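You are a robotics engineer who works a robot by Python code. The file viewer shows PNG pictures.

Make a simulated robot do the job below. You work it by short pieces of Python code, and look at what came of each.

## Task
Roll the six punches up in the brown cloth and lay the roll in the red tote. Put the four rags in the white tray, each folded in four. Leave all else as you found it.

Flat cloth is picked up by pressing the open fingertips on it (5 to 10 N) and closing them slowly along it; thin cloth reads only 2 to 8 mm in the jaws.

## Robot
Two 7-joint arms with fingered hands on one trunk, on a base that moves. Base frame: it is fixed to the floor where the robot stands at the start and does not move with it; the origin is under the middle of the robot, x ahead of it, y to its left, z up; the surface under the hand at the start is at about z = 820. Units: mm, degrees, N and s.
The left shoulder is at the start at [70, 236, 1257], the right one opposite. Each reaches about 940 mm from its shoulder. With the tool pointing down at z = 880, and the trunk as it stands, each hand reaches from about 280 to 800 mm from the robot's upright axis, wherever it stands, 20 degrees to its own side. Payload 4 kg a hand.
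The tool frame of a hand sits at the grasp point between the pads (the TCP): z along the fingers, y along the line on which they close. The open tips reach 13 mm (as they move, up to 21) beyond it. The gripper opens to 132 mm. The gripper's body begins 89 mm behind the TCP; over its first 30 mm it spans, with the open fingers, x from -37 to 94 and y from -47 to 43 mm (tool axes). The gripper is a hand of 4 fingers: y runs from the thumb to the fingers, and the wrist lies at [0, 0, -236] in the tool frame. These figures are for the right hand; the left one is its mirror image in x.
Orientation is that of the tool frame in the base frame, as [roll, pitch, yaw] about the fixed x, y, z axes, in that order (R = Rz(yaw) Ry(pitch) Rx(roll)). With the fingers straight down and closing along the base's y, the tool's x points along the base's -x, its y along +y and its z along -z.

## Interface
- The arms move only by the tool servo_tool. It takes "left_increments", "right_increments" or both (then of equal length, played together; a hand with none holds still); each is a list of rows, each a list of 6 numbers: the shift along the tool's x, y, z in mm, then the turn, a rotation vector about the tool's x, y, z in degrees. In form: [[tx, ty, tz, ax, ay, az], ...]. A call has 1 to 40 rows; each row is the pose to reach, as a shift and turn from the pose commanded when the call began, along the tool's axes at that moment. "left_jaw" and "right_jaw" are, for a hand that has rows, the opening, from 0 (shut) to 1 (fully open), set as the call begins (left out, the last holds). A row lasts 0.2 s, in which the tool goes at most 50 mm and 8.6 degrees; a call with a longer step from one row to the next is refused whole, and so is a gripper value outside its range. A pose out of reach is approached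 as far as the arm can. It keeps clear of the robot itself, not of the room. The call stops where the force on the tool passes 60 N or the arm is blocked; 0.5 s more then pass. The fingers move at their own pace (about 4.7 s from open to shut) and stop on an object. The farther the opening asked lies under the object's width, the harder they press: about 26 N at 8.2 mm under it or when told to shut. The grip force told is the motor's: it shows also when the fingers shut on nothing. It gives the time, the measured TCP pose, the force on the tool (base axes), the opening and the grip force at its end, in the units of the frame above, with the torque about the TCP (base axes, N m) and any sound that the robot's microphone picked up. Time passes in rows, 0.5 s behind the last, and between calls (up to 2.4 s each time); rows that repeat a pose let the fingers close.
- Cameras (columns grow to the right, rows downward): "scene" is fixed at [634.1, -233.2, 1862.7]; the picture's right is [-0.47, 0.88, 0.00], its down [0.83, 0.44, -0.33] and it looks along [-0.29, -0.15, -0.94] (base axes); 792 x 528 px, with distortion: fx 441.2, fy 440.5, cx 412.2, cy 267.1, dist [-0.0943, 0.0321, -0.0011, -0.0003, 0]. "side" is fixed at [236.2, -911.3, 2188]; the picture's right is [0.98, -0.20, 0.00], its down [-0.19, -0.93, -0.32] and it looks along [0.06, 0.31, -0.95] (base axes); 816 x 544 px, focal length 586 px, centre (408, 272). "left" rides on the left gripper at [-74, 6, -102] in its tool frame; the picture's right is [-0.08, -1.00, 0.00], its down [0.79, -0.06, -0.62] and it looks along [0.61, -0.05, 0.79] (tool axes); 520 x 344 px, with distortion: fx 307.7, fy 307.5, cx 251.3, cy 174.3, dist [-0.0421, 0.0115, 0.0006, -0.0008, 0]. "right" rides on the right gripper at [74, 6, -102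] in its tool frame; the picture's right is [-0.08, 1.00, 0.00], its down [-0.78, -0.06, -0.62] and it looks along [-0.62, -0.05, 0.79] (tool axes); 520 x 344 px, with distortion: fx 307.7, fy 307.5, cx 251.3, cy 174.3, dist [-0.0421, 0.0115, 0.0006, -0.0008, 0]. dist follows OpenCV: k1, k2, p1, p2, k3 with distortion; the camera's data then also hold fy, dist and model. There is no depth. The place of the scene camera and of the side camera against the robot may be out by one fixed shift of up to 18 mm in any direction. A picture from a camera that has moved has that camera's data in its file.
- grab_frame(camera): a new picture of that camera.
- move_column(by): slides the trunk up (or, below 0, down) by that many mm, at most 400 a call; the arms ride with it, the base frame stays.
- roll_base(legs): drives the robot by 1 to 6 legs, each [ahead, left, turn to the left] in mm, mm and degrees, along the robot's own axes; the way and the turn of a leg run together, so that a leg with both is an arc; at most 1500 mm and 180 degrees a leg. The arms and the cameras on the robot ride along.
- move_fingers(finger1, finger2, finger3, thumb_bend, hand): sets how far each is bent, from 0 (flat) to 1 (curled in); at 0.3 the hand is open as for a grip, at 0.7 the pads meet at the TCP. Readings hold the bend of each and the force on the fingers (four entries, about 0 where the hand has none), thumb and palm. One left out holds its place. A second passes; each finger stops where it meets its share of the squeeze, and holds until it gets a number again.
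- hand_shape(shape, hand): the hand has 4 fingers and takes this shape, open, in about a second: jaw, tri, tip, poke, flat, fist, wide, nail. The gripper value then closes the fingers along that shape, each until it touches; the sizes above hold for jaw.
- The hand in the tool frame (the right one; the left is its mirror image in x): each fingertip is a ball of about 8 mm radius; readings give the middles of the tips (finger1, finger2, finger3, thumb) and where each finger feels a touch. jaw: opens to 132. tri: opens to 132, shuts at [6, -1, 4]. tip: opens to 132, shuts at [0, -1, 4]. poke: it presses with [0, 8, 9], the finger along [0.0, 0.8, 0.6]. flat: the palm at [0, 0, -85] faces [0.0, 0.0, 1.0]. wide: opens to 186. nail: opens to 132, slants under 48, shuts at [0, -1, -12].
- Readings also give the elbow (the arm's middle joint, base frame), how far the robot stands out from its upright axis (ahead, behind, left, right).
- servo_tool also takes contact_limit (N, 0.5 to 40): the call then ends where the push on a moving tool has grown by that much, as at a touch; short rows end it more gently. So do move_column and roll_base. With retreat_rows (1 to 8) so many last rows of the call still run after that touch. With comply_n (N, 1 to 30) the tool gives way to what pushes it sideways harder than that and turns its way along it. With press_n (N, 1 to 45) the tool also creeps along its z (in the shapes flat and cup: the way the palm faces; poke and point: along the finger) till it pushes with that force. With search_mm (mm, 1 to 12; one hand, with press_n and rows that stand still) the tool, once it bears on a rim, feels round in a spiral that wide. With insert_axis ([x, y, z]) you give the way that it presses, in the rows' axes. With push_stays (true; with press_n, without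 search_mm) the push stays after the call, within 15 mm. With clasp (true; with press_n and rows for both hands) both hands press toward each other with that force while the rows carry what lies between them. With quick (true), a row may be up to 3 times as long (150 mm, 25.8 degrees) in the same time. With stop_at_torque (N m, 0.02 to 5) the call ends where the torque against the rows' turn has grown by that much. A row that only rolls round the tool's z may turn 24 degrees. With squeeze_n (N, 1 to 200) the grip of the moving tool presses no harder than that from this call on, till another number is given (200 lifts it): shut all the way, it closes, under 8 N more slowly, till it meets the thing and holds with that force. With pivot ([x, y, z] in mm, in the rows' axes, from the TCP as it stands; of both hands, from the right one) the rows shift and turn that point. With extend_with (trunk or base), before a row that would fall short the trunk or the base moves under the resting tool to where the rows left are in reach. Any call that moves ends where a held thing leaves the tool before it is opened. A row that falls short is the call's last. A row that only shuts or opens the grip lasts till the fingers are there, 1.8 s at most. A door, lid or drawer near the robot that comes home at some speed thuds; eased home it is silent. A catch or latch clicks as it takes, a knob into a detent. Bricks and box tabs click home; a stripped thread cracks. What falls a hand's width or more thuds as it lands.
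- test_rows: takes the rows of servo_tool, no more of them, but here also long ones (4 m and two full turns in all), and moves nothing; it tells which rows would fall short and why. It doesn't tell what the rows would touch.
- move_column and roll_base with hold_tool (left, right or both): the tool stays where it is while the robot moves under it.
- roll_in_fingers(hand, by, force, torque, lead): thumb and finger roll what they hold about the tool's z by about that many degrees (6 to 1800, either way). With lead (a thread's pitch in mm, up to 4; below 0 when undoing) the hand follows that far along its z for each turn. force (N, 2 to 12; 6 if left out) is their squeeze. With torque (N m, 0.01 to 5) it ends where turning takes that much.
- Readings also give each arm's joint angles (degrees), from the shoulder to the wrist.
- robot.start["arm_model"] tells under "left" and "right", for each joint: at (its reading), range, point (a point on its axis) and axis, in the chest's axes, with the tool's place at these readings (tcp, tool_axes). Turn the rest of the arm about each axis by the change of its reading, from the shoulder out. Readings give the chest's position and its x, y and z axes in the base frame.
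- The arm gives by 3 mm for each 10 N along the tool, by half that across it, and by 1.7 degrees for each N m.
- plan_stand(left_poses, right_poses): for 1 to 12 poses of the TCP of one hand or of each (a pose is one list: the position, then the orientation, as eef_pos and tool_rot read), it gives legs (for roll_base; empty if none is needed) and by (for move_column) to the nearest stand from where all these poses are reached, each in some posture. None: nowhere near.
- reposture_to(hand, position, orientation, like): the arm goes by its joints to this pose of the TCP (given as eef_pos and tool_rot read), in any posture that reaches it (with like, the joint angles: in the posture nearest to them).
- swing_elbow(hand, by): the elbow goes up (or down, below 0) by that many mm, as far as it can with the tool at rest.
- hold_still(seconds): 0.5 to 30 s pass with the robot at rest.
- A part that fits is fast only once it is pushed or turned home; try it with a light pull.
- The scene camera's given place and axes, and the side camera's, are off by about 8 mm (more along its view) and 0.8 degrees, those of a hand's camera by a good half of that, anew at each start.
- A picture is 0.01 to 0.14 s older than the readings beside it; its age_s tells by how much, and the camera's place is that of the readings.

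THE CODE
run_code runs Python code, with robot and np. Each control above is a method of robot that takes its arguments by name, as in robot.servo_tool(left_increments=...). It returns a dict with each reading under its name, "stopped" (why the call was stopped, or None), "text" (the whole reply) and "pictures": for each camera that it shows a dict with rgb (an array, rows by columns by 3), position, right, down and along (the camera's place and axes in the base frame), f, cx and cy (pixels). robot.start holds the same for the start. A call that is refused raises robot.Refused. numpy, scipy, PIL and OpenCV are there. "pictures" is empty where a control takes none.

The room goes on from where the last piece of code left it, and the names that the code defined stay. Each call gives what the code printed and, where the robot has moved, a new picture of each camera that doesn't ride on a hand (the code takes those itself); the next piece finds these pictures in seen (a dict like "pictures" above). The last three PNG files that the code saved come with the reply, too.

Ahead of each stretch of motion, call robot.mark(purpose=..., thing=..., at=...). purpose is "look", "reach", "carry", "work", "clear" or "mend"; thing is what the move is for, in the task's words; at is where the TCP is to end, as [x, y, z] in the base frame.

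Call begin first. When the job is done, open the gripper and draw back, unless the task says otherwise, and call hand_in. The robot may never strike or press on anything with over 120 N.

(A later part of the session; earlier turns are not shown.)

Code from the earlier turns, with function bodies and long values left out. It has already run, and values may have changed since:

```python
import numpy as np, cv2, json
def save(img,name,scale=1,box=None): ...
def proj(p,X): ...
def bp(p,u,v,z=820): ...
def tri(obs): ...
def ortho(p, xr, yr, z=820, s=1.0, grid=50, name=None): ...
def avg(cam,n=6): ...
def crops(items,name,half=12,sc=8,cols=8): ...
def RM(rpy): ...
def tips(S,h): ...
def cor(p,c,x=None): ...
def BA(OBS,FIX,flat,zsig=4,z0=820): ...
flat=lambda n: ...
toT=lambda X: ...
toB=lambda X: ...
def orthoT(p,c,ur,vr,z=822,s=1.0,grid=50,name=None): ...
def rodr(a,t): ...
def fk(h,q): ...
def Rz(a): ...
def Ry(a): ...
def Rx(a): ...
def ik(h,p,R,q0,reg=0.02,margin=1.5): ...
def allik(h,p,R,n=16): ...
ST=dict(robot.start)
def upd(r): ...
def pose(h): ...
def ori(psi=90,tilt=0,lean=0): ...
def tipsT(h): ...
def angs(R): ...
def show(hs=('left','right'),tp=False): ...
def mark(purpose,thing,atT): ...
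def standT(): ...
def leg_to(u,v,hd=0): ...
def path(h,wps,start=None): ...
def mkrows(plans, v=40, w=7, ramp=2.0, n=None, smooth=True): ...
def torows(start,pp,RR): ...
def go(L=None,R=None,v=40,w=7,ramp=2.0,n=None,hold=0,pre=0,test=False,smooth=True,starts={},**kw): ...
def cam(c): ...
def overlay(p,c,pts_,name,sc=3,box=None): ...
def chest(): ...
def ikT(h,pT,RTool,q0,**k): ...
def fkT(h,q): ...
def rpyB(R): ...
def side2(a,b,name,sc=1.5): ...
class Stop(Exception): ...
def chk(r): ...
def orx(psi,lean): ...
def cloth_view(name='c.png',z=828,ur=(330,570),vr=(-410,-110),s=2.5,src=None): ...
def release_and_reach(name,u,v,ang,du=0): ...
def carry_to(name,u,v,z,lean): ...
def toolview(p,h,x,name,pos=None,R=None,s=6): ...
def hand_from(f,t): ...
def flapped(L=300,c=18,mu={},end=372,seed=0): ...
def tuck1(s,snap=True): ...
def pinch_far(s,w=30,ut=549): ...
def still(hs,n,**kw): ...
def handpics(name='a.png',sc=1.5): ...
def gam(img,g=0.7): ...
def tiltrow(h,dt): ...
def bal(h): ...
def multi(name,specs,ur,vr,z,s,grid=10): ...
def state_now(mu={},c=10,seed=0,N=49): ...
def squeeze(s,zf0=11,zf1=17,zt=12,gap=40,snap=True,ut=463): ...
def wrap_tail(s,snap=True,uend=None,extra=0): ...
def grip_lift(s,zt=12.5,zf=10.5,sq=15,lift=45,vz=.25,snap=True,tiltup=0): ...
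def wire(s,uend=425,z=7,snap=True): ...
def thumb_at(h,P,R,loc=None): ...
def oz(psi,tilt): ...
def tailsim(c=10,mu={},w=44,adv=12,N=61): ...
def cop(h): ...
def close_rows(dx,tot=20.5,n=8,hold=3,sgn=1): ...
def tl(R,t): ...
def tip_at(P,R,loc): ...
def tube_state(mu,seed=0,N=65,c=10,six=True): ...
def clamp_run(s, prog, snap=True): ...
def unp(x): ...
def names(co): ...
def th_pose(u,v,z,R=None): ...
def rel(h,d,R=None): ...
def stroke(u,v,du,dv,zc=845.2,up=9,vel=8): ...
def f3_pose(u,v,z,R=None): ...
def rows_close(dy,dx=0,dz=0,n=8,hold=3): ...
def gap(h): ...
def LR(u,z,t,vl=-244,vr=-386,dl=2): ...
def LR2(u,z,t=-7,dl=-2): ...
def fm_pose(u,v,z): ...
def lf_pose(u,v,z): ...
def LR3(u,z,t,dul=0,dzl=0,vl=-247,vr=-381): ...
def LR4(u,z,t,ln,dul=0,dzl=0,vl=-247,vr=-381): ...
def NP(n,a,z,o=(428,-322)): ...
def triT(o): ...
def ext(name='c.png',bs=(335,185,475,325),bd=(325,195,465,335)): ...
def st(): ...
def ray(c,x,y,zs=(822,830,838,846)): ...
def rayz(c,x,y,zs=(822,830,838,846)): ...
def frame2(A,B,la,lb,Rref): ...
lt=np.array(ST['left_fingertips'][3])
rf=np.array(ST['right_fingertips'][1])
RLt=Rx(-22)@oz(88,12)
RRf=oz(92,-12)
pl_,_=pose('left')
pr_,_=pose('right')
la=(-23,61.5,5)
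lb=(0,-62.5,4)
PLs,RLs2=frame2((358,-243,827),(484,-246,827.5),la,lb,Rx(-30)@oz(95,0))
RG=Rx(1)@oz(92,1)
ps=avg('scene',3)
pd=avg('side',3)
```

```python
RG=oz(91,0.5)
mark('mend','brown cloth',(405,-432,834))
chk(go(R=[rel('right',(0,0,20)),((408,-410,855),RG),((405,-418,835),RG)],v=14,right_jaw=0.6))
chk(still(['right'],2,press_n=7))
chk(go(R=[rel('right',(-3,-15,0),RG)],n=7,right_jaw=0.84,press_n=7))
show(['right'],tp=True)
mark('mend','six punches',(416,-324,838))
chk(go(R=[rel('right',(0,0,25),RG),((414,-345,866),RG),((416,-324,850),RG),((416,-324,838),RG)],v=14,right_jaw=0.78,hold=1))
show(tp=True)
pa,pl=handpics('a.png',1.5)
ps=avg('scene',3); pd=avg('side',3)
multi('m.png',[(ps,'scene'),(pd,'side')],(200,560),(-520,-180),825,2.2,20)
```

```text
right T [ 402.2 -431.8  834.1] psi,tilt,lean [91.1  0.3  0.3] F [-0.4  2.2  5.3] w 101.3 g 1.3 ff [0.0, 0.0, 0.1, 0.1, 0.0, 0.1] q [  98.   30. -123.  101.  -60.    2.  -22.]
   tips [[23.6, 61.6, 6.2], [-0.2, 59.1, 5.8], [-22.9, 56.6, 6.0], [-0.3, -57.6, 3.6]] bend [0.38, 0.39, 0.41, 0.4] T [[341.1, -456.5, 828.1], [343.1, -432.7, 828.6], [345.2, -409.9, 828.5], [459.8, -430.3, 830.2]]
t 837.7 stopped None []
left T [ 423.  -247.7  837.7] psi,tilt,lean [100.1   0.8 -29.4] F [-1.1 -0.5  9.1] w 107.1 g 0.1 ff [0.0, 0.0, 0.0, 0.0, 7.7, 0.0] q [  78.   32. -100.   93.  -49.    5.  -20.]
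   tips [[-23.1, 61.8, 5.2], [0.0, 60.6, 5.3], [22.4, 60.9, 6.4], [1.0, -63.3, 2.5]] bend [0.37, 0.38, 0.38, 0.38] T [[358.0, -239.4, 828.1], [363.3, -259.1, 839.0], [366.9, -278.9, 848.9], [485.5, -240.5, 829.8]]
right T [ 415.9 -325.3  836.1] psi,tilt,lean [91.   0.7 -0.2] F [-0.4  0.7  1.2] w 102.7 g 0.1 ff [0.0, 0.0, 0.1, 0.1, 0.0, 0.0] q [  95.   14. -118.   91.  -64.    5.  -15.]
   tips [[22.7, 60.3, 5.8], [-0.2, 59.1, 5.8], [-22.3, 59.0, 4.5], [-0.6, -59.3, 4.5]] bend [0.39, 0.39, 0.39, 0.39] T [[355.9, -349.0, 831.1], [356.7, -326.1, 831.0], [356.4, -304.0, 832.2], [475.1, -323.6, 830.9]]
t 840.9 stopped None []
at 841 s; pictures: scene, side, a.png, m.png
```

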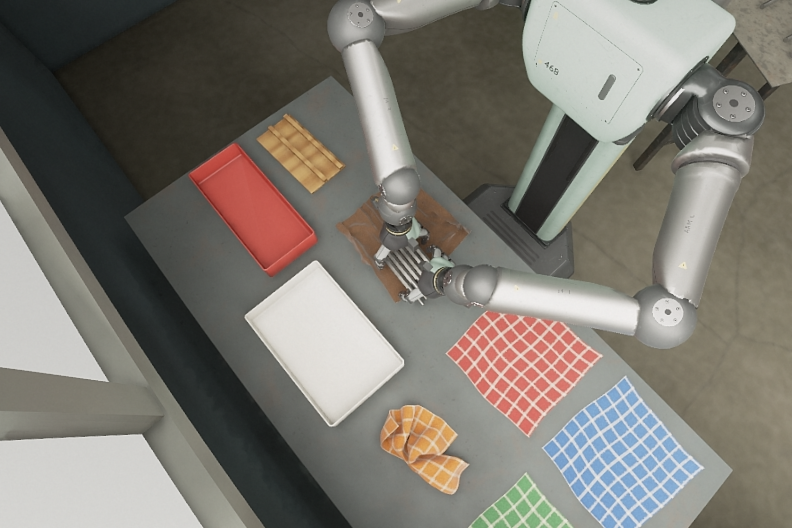

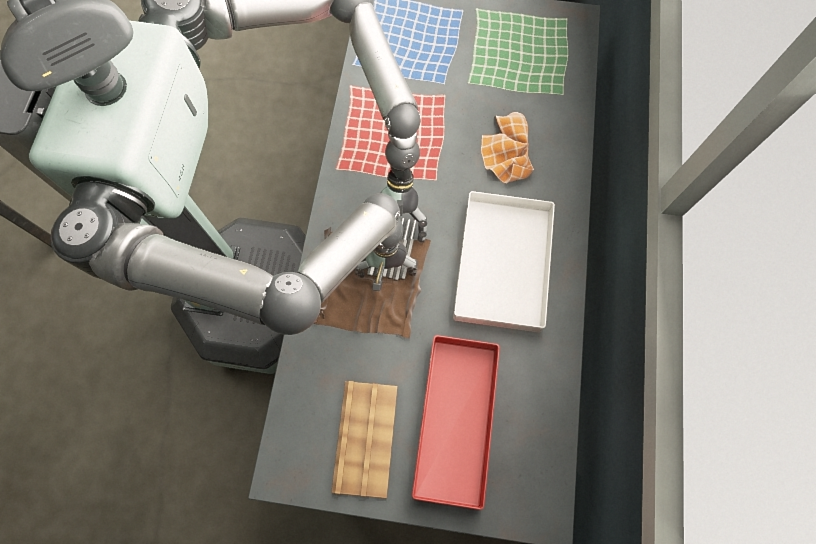

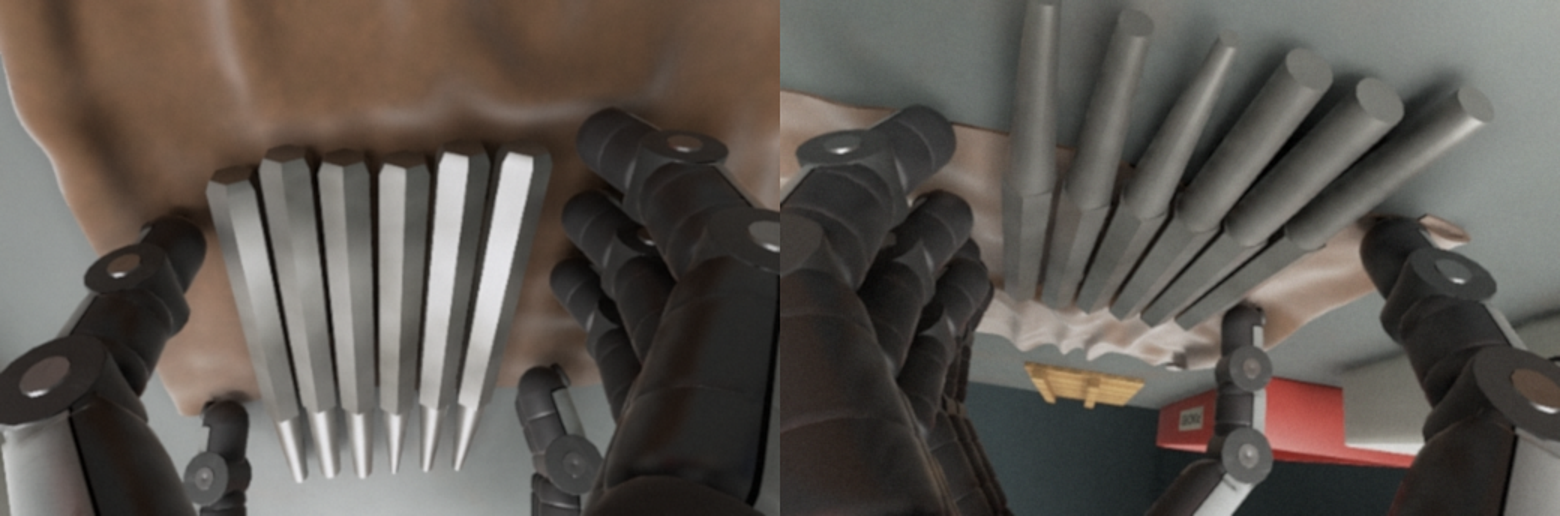

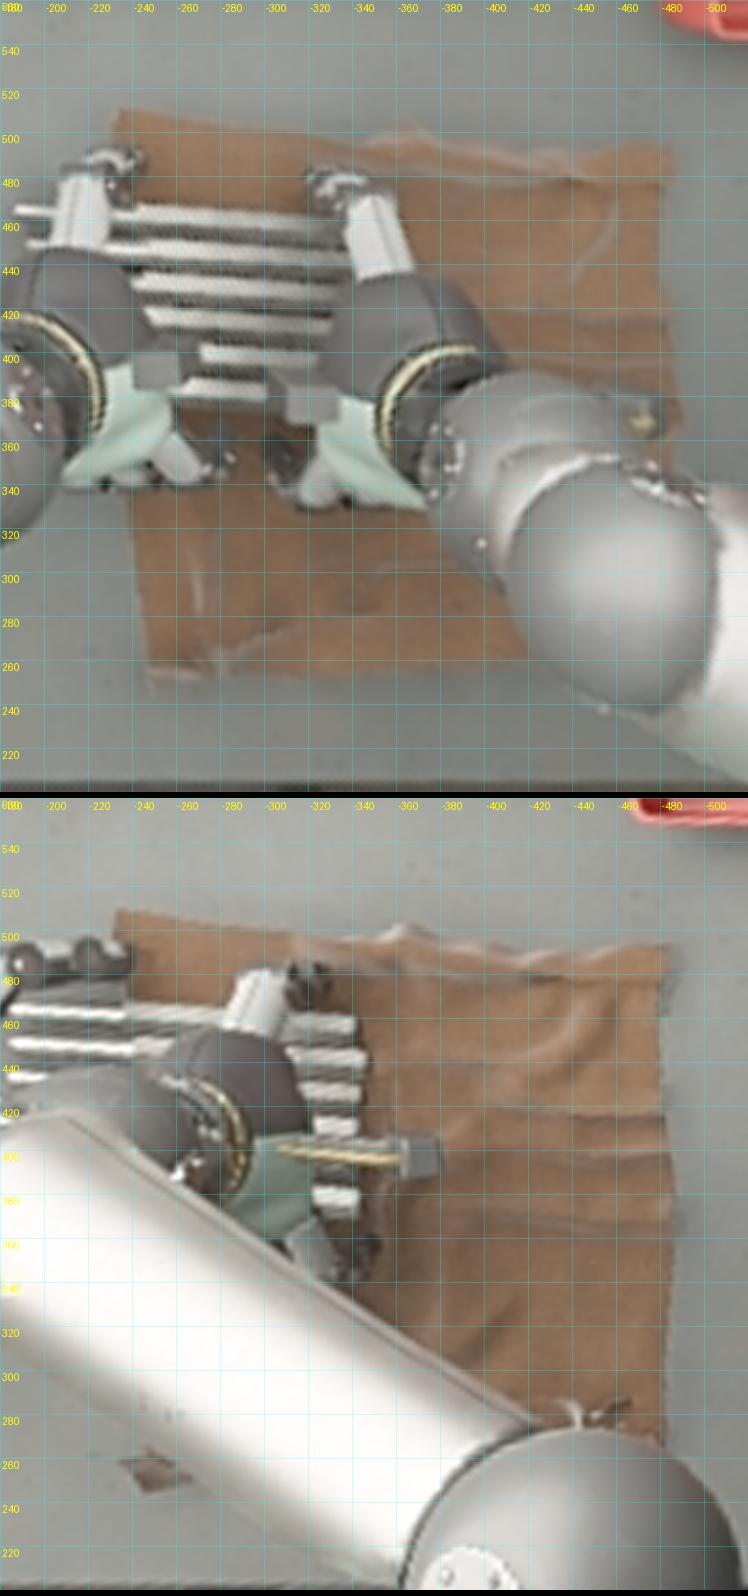

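```python
mark('mend','six punches',(414,-355,838))
r=upd(robot.servo_tool(right_increments=[[0,0,-1.5,0,0,0]]*8,right_jaw=0.5,squeeze_n=10))
show(['right'],tp=True); print(gap('right'))
chk(go(R=[rel('right',(-1,-30,0.5),RG)],v=6))
show(tp=True); print(gap('right'))
pa,pl=handpics('a.png',1.5)
```

```text
right T [ 416.  -325.1  838. ] psi,tilt,lean [91.   0.7 -0.2] F [-0.3  0.5  2.8] w 76.5 g 5.1 ff [0.9, 1.1, 2.0, 0.1, 3.9, 0.0] q [  95.   15. -118.   91.  -64.    5.  -15.]
   tips [[23.4, 44.0, 6.5], [0.0, 44.4, 6.4], [-23.1, 42.9, 4.8], [0.0, -51.9, 4.1]] bend [0.48, 0.47, 0.49, 0.45] T [[372.4, -349.3, 832.1], [371.6, -325.9, 832.1], [372.7, -302.8, 833.6], [467.9, -324.2, 833.3]]
t 842.6 stopped None []
96.3
left T [ 423.  -247.4  837.3] psi,tilt,lean [100.1   0.8 -29.5] F [-0.7 -0.9  8.7] w 106.8 g 0.1 ff [0.5, 0.0, 0.1, 0.0, 6.9, 0.0] q [  78.   32. -100.   93.  -50.    5.  -20.]
   tips [[-23.1, 61.8, 5.2], [0.0, 60.6, 5.3], [22.4, 60.9, 6.4], [-0.2, -63.9, 3.1]] bend [0.38, 0.38, 0.38, 0.38] T [[358.1, -239.2, 827.8], [363.3, -258.9, 838.7], [366.9, -278.7, 848.6], [485.8, -239.4, 828.2]]
right T [ 415.4 -354.6  840.3] psi,tilt,lean [91.   0.4  0.2] F [0.1 2.  7.6] w 70.4 g 5.0 ff [0.6, 1.9, 2.5, 0.0, 6.1, 0.0] q [  97.   19. -120.   94.  -62.    5.  -16.]
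   tips [[22.5, 39.4, 4.7], [0.1, 42.3, 4.8], [-22.8, 39.9, 5.2], [-0.1, -48.6, 4.0]] bend [0.51, 0.49, 0.51, 0.48] T [[376.3, -377.7, 835.8], [373.0, -355.4, 835.8], [375.0, -332.4, 835.5], [463.9, -353.6, 836.0]]
t 845.0 stopped None []
90.9
at 845 s; pictures: scene, side, a.png
```

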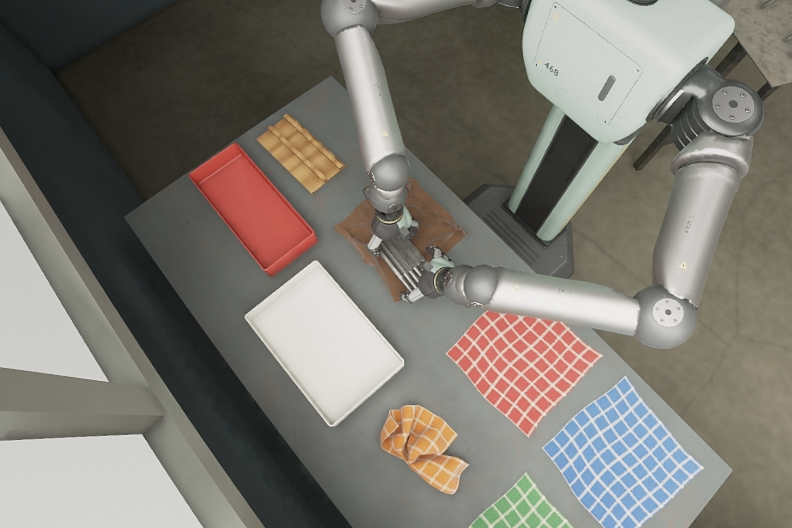

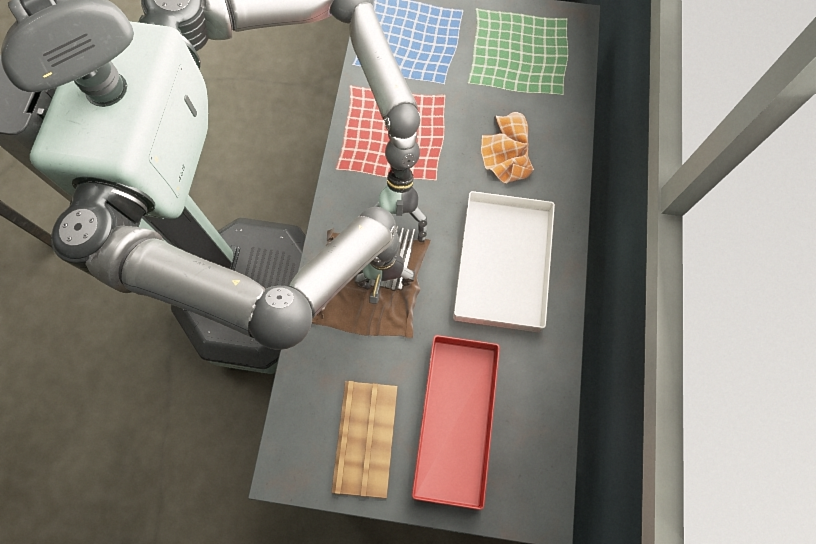

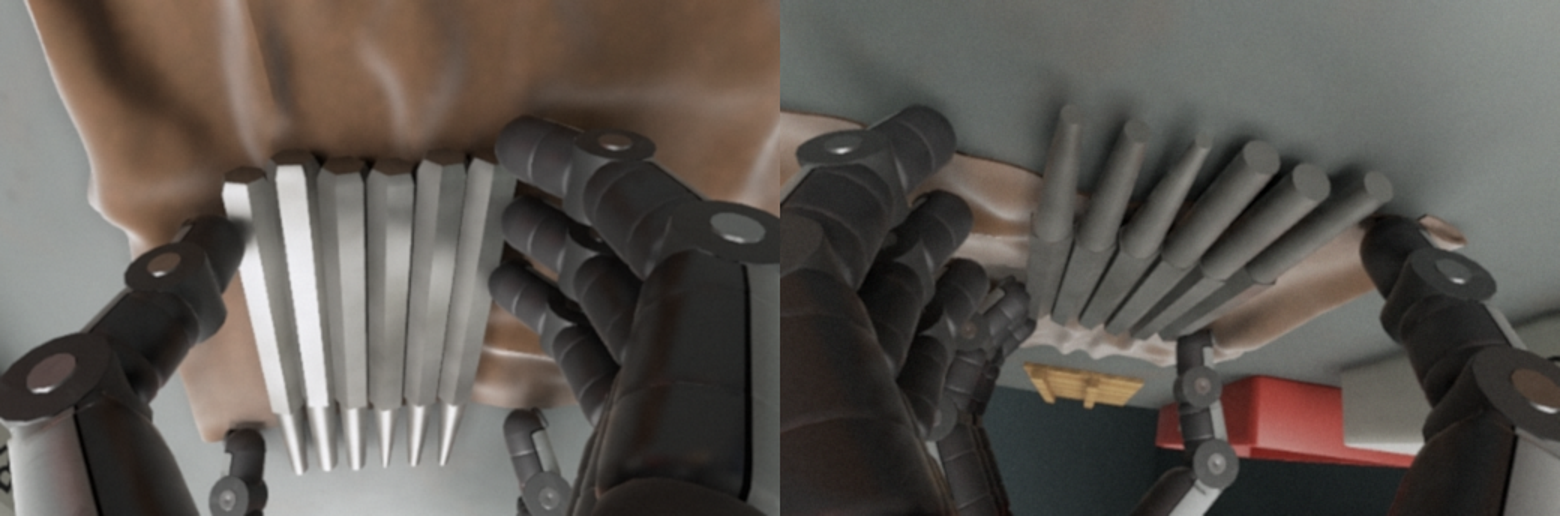

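```python
mark('mend','six punches',(410,-413,839))
chk(go(R=[rel('right',(-5,-58,-1.5),RG)],v=6))
show(tp=True); print(gap('right'))
pa,pl=handpics('a.png',1.5)
ps=avg('scene',3); pd=avg('side',3)
multi('m.png',[(ps,'scene'),(pd,'side')],(200,560),(-520,-180),825,2.2,20)
multi('h.png',[(pa,'right'),(pl,'left')],(330,520),(-500,-200),823,3.3,20)
```

```text
left T [ 423.1 -247.5  837.2] psi,tilt,lean [100.1   0.8 -29.5] F [-1.2  0.2  9.6] w 106.8 g 0.0 ff [0.1, 0.0, 0.1, 0.1, 7.8, 0.0] q [  78.   32. -100.   93.  -50.    5.  -20.]
   tips [[-23.1, 61.8, 5.2], [0.0, 60.6, 5.3], [22.4, 60.9, 6.4], [-0.2, -63.9, 3.1]] bend [0.38, 0.38, 0.38, 0.38] T [[358.1, -239.3, 827.7], [363.3, -259.0, 838.6], [367.0, -278.8, 848.5], [485.9, -239.5, 828.1]]
right T [ 410.2 -412.8  840.1] psi,tilt,lean [90.9  0.3 -0. ] F [1.  1.3 8.5] w 70.0 g 0.1 ff [0.2, 3.3, 1.6, 0.0, 6.4, 0.0] q [  98.   27. -121.   99.  -62.    3.  -21.]
   tips [[22.8, 41.3, 4.6], [-0.1, 45.3, 5.2], [-23.6, 43.6, 4.4], [-0.2, -44.8, 3.6]] bend [0.5, 0.48, 0.48, 0.49] T [[369.2, -436.2, 835.7], [364.8, -413.4, 835.1], [366.2, -389.9, 835.9], [454.9, -411.9, 836.3]]
t 848.3 stopped None []
90.1
at 849 s; pictures: scene, side, a.png, m.png, h.png
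```

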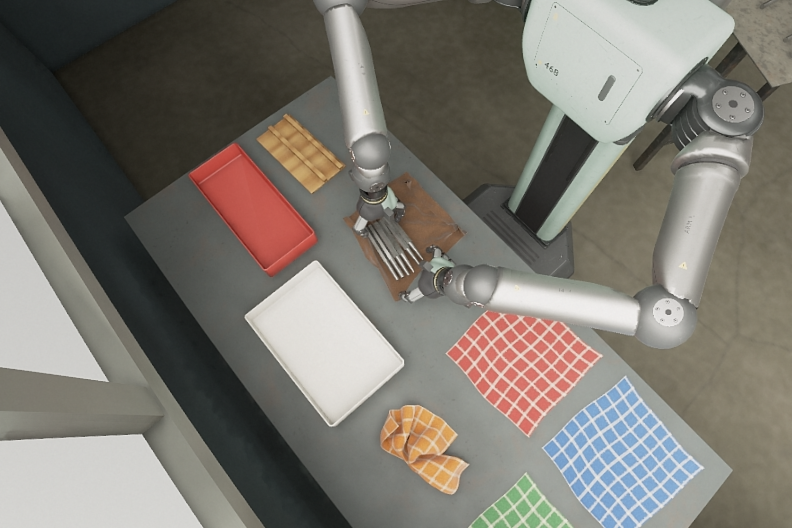

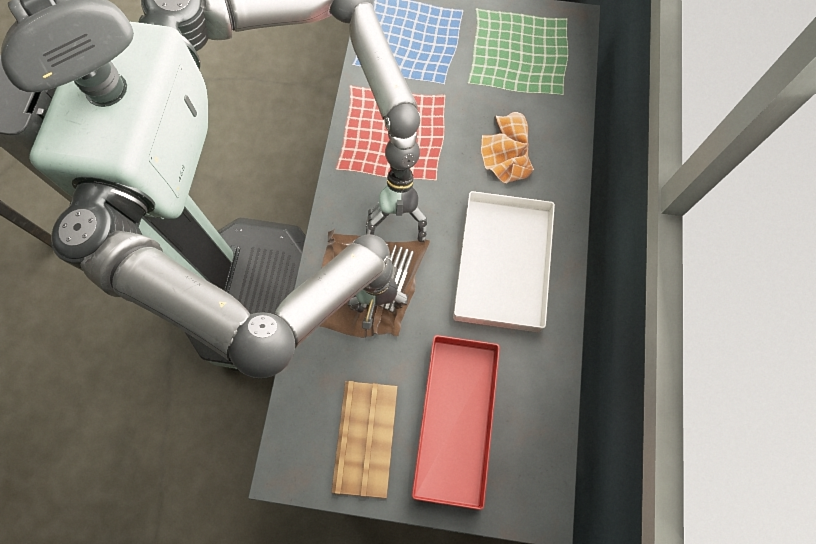

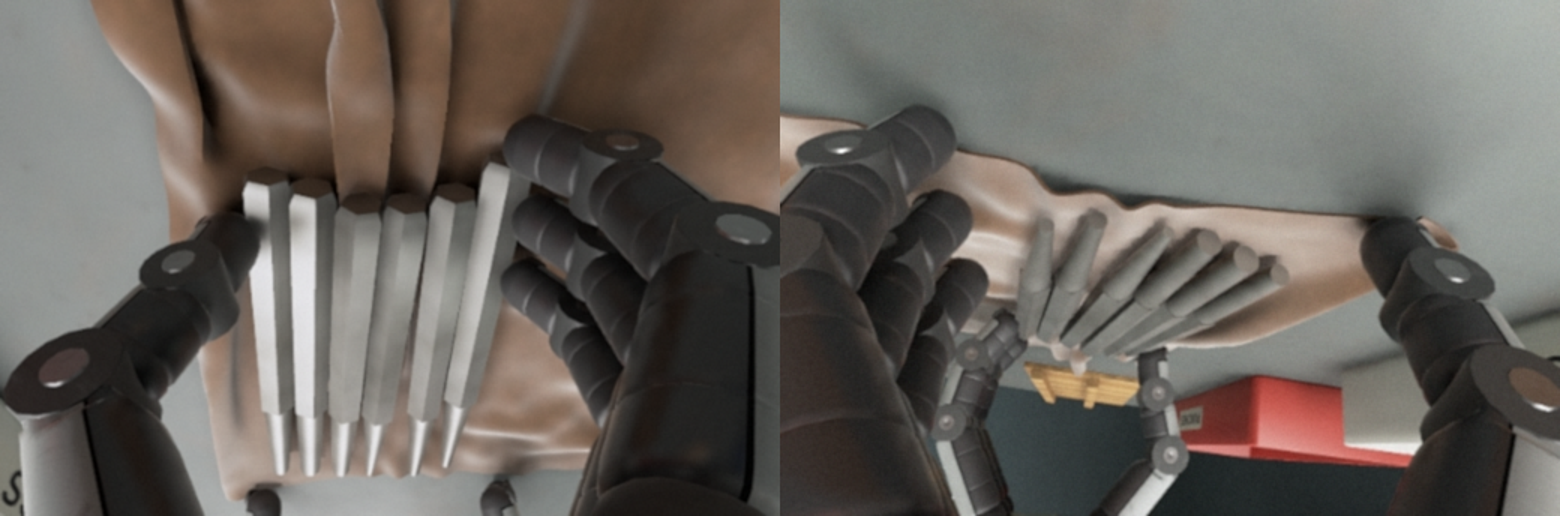

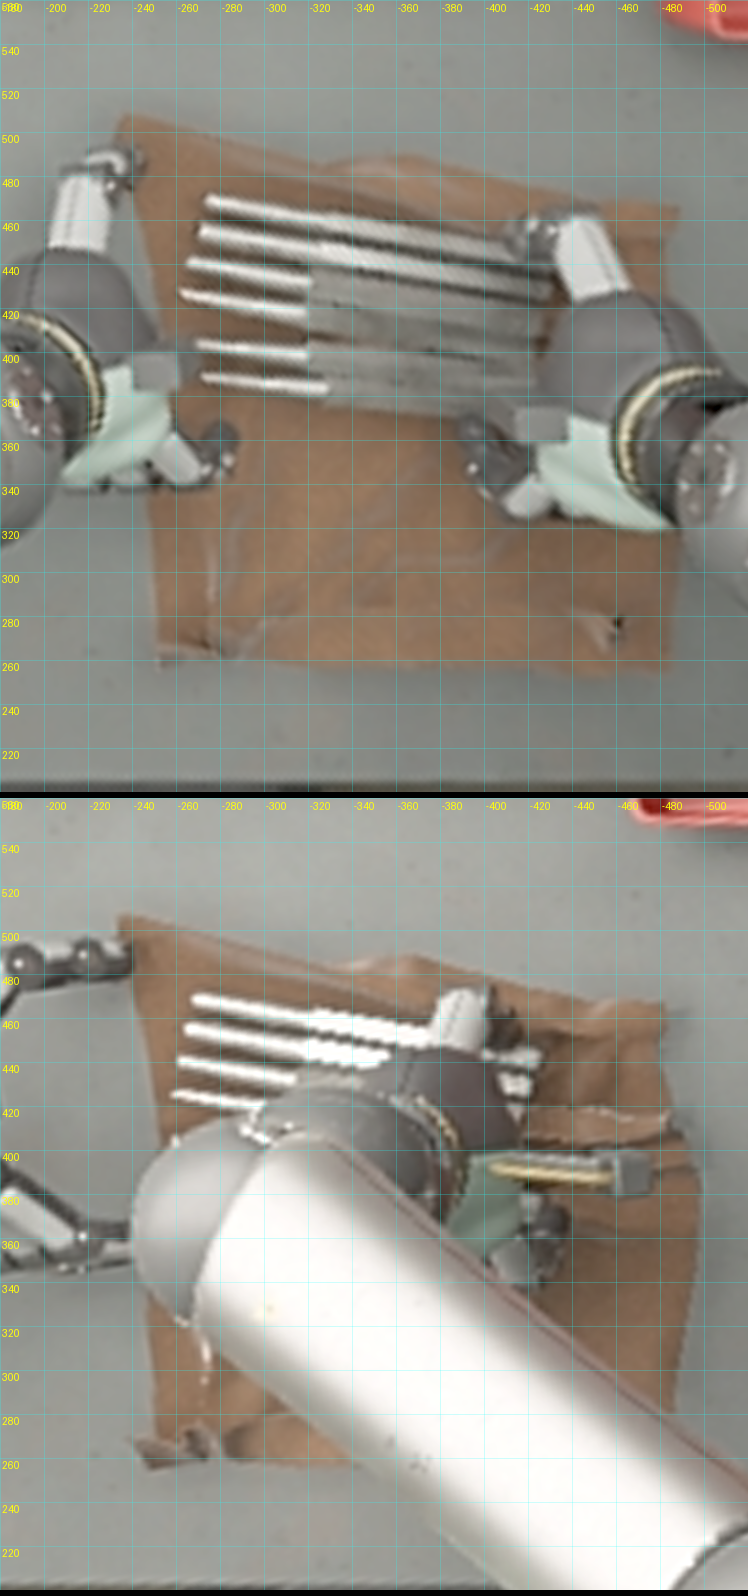

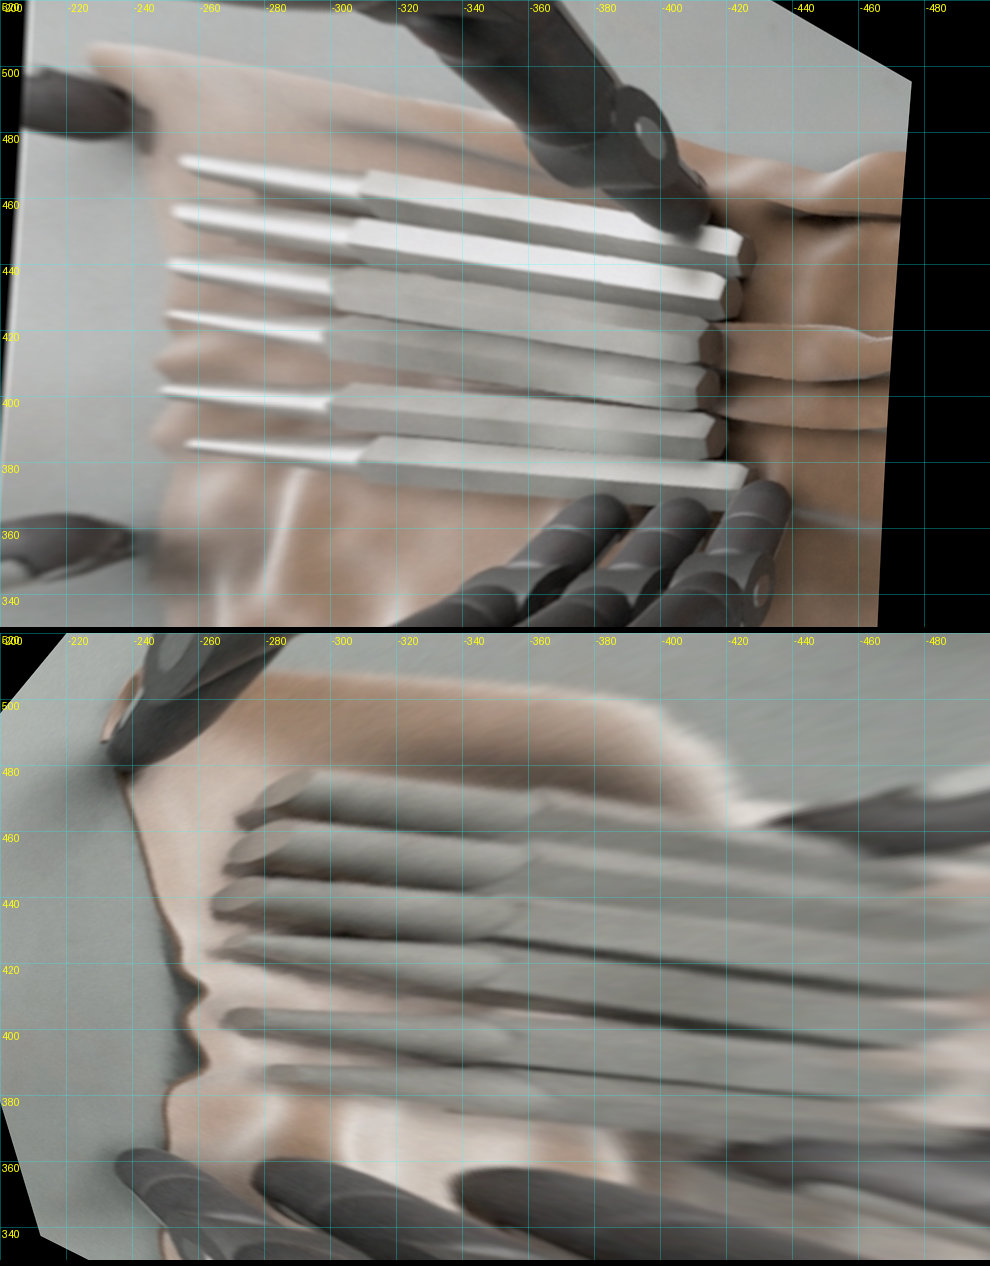

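```python
mark('mend','brown cloth',(426,-260,833))
chk(still(['right'],4,right_jaw=0.75))
RLn=Rx(-3)@oz(94,1); RRt=oz(84,11); rt=np.array([0,-58.,3.8])
chk(go(L=[rel('left',(0,0,22)),((426,-260,858),RLn),((426,-260,833.5),RLn)],
       R=[rel('right',(0,0,26)),(tip_at((461,-466,858),RRt,rt),RRt),(tip_at((460,-467,831),RRt,rt),RRt)],v=11,left_jaw=0.78))
chk(still(['left','right'],2,press_n=8))
show(tp=True)
chk(go(L=[rel('left',(0,14,0),RLn)],R=[rel('right',(30,2,0),RRt)],v=5,press_n=8))
show(tp=True)
pa,pl=handpics('a.png',1.5)
ps=avg('scene',3); pd=avg('side',3)
multi('m.png',[(ps,'scene'),(pd,'side')],(200,560),(-520,-180),825,2.2,20)
```

```text
left T [ 425.4 -259.7  832. ] psi,tilt,lean [93.9  1.3 -3.1] F [-1.  -0.2  8.5] w 102.7 g 0.0 ff [0.0, 0.0, 0.1, 0.1, 0.1, 0.0] q [  90.    8. -111.   82.  -66.    4.  -12.]
   tips [[-22.1, 59.2, 5.0], [0.0, 58.7, 4.8], [22.4, 59.6, 4.9], [-0.1, -61.2, 3.1]] bend [0.39, 0.39, 0.39, 0.39] T [[364.7, -241.8, 827.4], [366.7, -263.8, 828.7], [367.4, -286.2, 829.8], [486.4, -255.6, 827.3]]
right T [ 403.8 -461.7  844.1] psi,tilt,lean [84.  10.2  1. ] F [-0.5  0.5  7.4] w 99.3 g 0.2 ff [0.0, 0.1, 0.1, 0.0, 0.0, 0.1] q [  98.   30. -122.   91.  -66.   15.  -25.]
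   tips [[22.5, 56.7, 5.2], [0.2, 57.4, 4.9], [-22.8, 58.1, 4.9], [-0.4, -59.0, 4.2]] bend [0.4, 0.4, 0.4, 0.4] T [[345.0, -478.3, 849.1], [346.7, -456.0, 849.4], [348.4, -433.1, 849.5], [460.8, -467.2, 829.5]]
t 855.0 stopped None []
left T [ 425.8 -246.5  831.6] psi,tilt,lean [93.8  0.7 -3. ] F [-0.6 -3.   7.6] w 102.3 g 0.1 ff [0.5, 0.1, 0.1, 0.0, 0.0, 0.0] q [  90.   10. -111.   83.  -66.    4.  -12.]
   tips [[-22.9, 60.0, 4.7], [0.0, 58.7, 4.8], [22.4, 59.6, 4.9], [-0.1, -59.8, 4.5]] bend [0.39, 0.39, 0.39, 0.39] T [[364.3, -227.9, 826.7], [367.2, -250.6, 827.7], [367.7, -273.0, 828.8], [485.4, -242.8, 826.2]]
right T [ 433.9 -459.1  844.8] psi,tilt,lean [84.1 10.6  1.2] F [-2.3  0.5 11.4] w 100.3 g 0.0 ff [0.0, 0.0, 0.0, 0.0, 0.0, 0.0] q [  97.   27. -122.   83.  -67.   19.  -29.]
   tips [[22.5, 56.7, 5.2], [0.2, 57.4, 4.9], [-22.8, 58.1, 4.9], [-0.4, -59.0, 4.2]] bend [0.4, 0.4, 0.4, 0.4] T [[375.2, -475.7, 850.2], [376.8, -453.5, 850.6], [378.5, -430.5, 850.8], [490.8, -464.4, 829.7]]
t 857.4 stopped None []
at 857 s; pictures: scene, side, a.png, m.png
```

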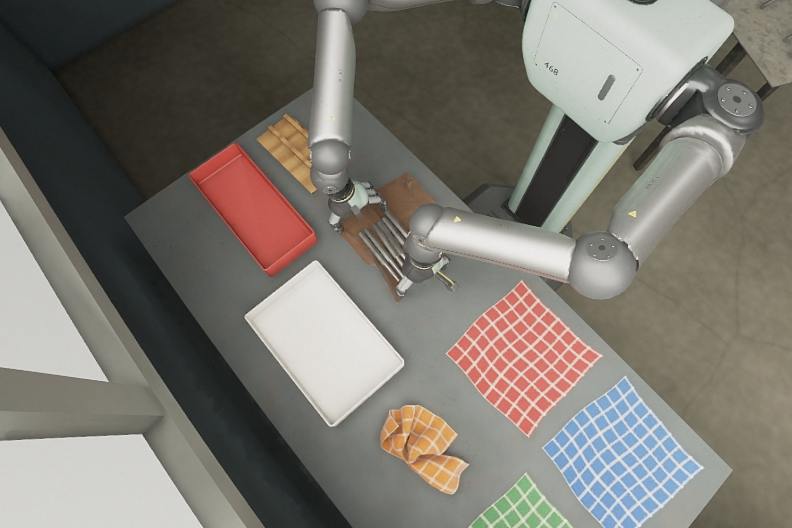

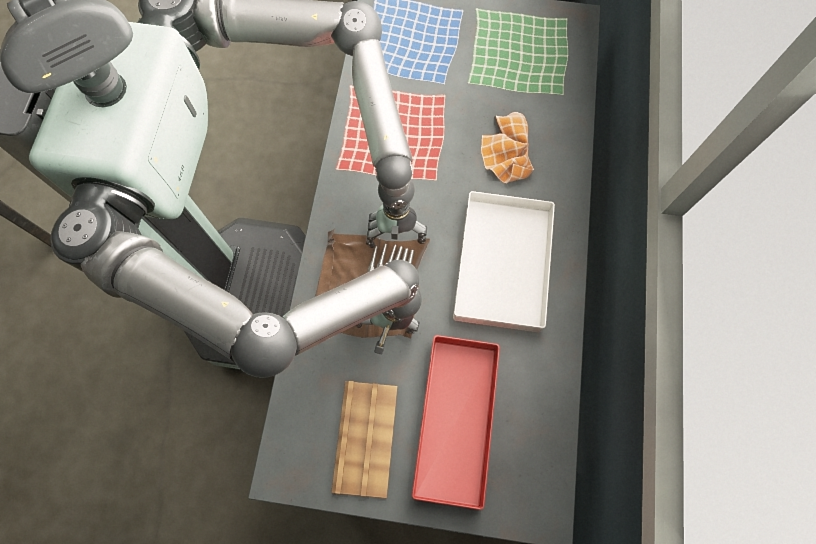

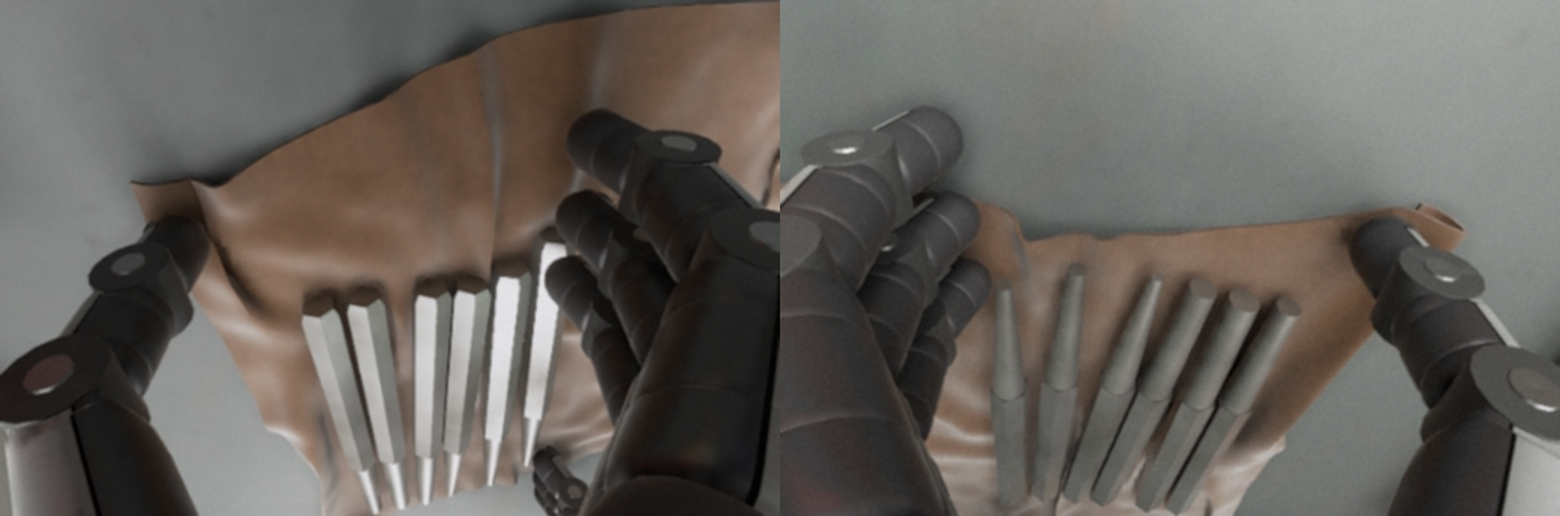

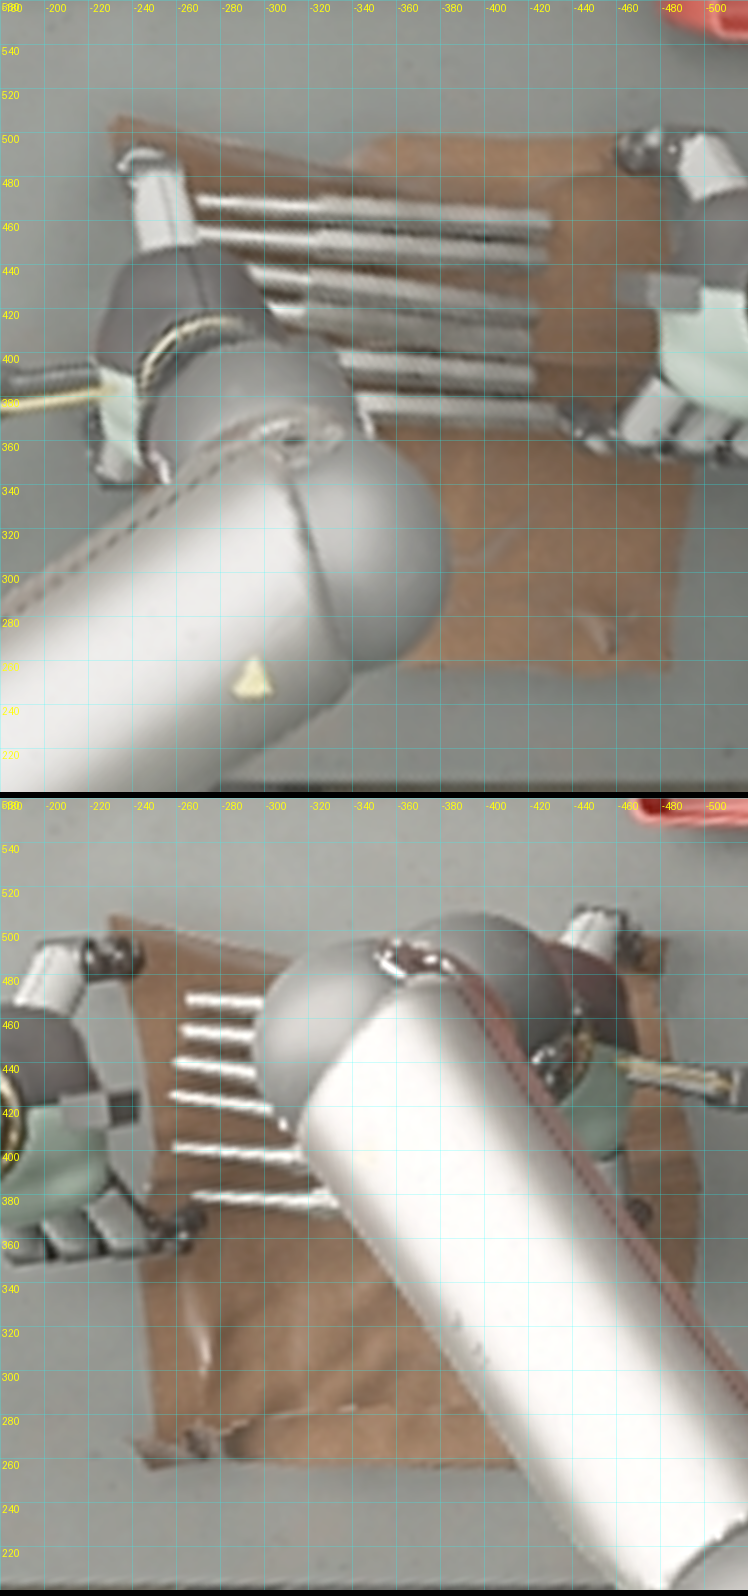

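```python
RG=oz(88,0.7)
mark('mend','six punches',(416,-376,836))
chk(go(R=[rel('right',(0,0,22)),((418,-400,868),RG),((416,-376,856),RG),((416,-376,838),RG)],v=13,right_jaw=0.8,hold=1))
z=tipsT('right')[:,2]; print(z.round(1),toT(ST['right_force']).round(1))
dz=830.6-z.mean()
if abs(dz)>0.6: chk(go(R=[rel('right',(0,0,dz),RG)],n=2))
show(['right'],tp=True)
pa0=cam('right')
r=upd(robot.servo_tool(right_increments=[[0.]*6]*9,right_jaw=0.25,squeeze_n=20))
show(['right'],tp=True); print(gap('right'))
pa=cam('right'); side2(gam(pa0['rgb'],.8),gam(pa['rgb'],.8),'b.png',1.6)
pl=cam('left'); save(pl['rgb'],'l.png',2)
```

```text
[831.4 831.4 830.1 829.4] [0.1 0.3 3. ]
right T [ 416.  -376.4  834.7] psi,tilt,lean [88.   1.7  0.2] F [0.1 0.3 3. ] w 105.7 g 0.2 ff [0.0, 0.1, 0.0, 0.0, 0.2, 0.0] q [  95.   22. -119.   94.  -63.    5.  -17.]
   tips [[22.4, 60.7, 5.1], [-0.1, 60.2, 5.1], [-23.7, 59.9, 6.4], [0.0, -62.9, 3.4]] bend [0.38, 0.38, 0.38, 0.38] T [[354.4, -396.7, 831.4], [355.7, -374.2, 831.4], [356.8, -350.6, 830.1], [478.7, -378.6, 829.4]]
t 860.3 stopped None []
right T [ 416.1 -376.5  834.6] psi,tilt,lean [88.   1.9  0.2] F [0.3 0.7 3. ] w 76.2 g 5.0 ff [2.1, 1.8, 1.4, 0.0, 5.1, 0.0] q [  95.   22. -119.   94.  -63.    5.  -17.]
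   tips [[22.9, 45.1, 5.4], [0.1, 43.7, 4.8], [-23.1, 41.5, 4.5], [-0.1, -54.6, 3.5]] bend [0.48, 0.48, 0.49, 0.45] T [[370.1, -397.8, 830.7], [372.3, -375.1, 831.3], [375.3, -352.0, 831.5], [470.6, -378.3, 829.3]]
t 863.5 stopped None []
98.3
at 864 s; pictures: scene, side, b.png, l.png
```

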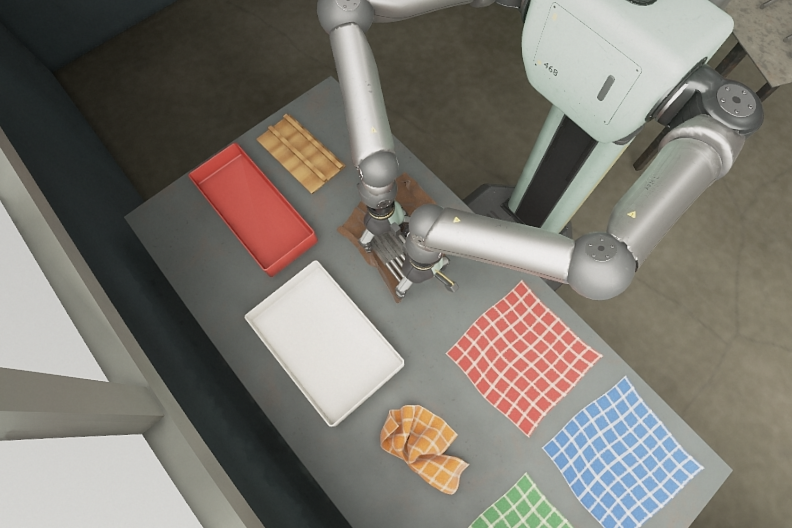

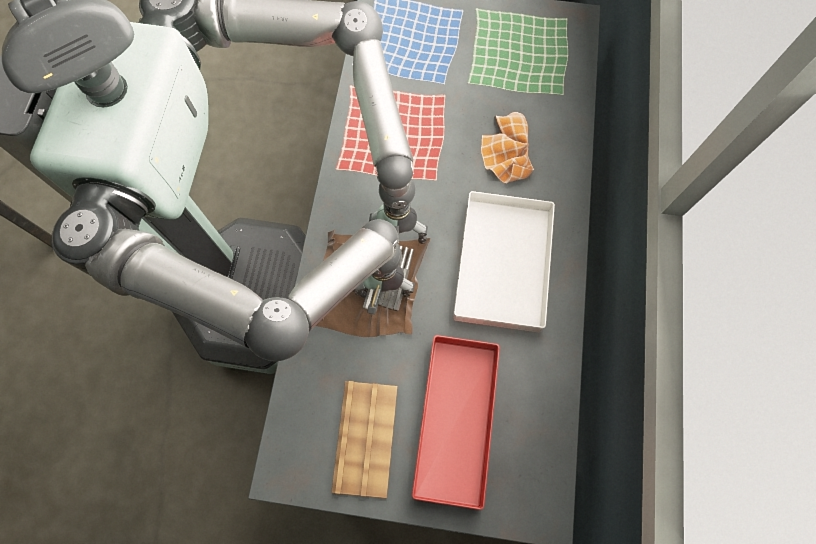

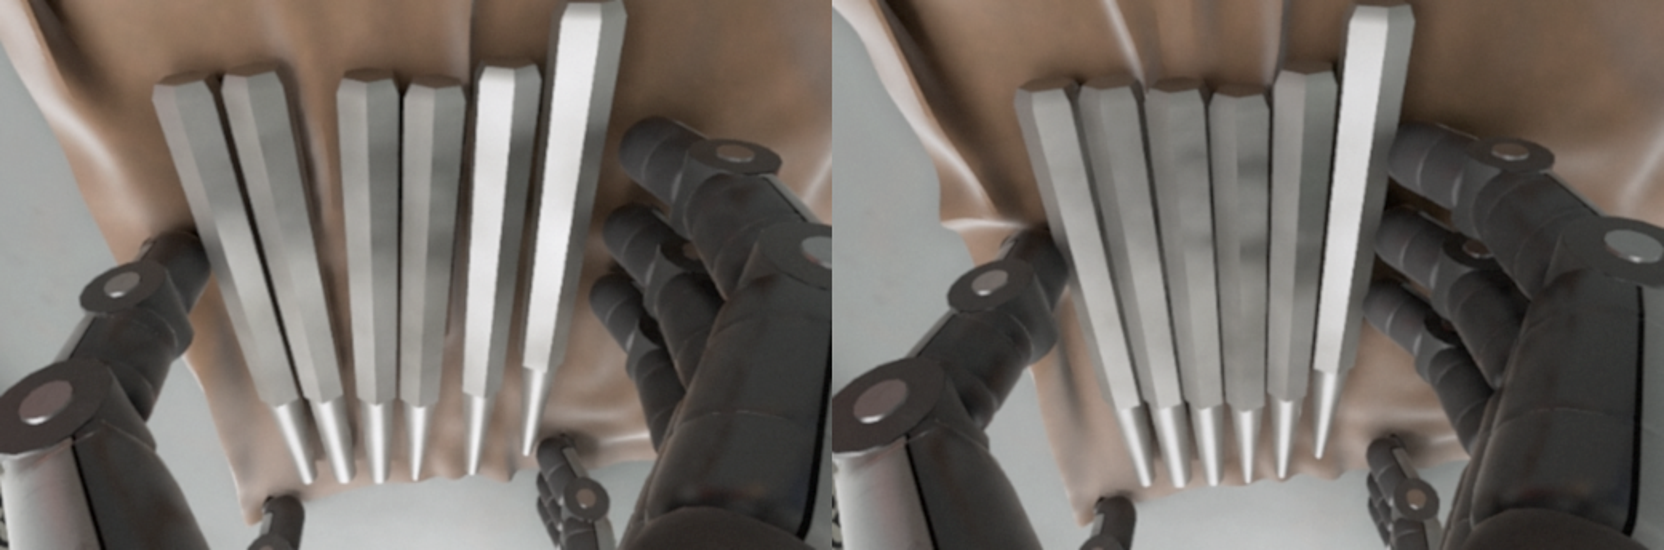

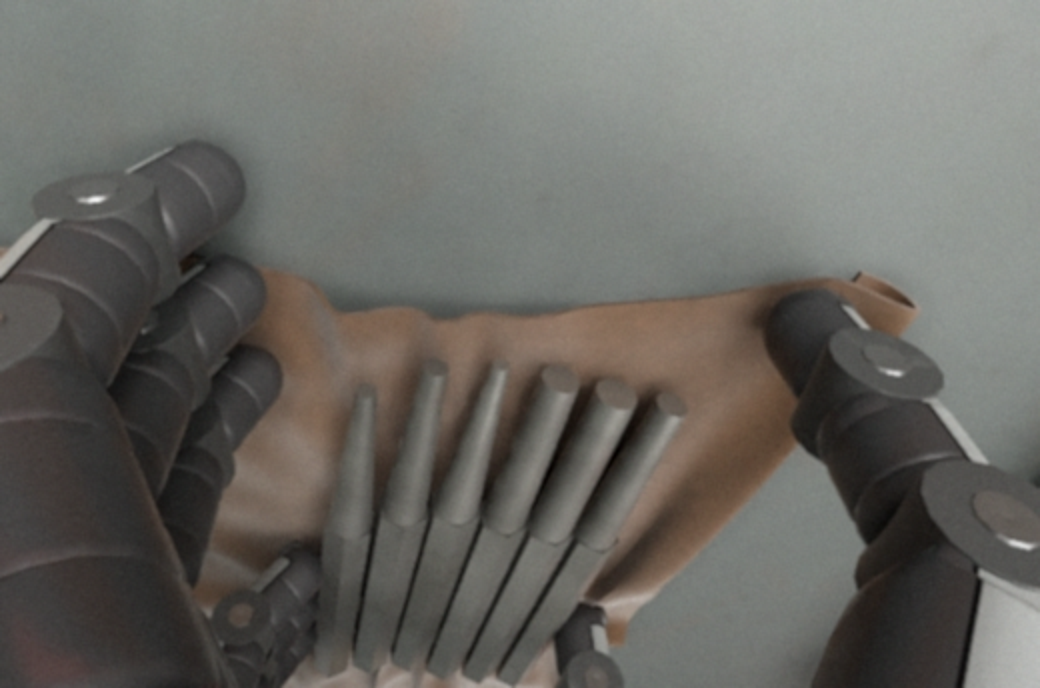

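```python
mark('mend','six punches',(412,-405,837))
RG=oz(88,0)
chk(go(R=[rel('right',(0,-2,2.2),RG),rel('right',(-4,-29,2.4),RG)],v=5))
show(tp=True); print(gap('right'))
pa,pl=handpics('a.png',1.5)
ps=avg('scene',3); pd=avg('side',3)
multi('m.png',[(ps,'scene'),(pd,'side')],(200,560),(-520,-180),825,2.2,20)
```

```text
left T [ 426.9 -245.7  832.3] psi,tilt,lean [93.9  0.7 -2.8] F [-0.1 -0.5  1.3] w 102.7 g 0.1 ff [0.0, 0.0, 0.0, 0.0, 0.1, 0.1] q [  90.   10. -111.   84.  -66.    3.  -12.]
right T [ 414.8 -383.8  837.6] psi,tilt,lean [87.9  0.  -0.2] F [0.1 1.2 2.2] w 74.5 g 5.1 ff [2.1, 1.7, 1.8, 0.0, 5.7, 0.0] q [  96.   23. -119.   97.  -63.    2.  -16.]
t 865.1 stopped stopped in row 4 (right hand): the held thing left the tool; the commanded pose is now the measured one []
Traceback (most recent call last):
  File "code277", line 3, in <module>
    chk(go(R=[rel('right',(0,-2,2.2),RG),rel('right',(-4,-29,2.4),RG)],v=5))
    ~~~^^^^^^^^^^^^^^^^^^^^^^^^^^^^^^^^^^^^^^^^^^^^^^^^^^^^^^^^^^^^^^^^^^^^^
  File "code17", line 5, in chk
    show(); raise Stop(r['stopped'])
            ^^^^^^^^^^^^^^^^^^^^^^^^
Stop: stopped in row 4 (right hand): the held thing left the tool; the commanded pose is now the measured one
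at 865 s; pictures: scene, side
```

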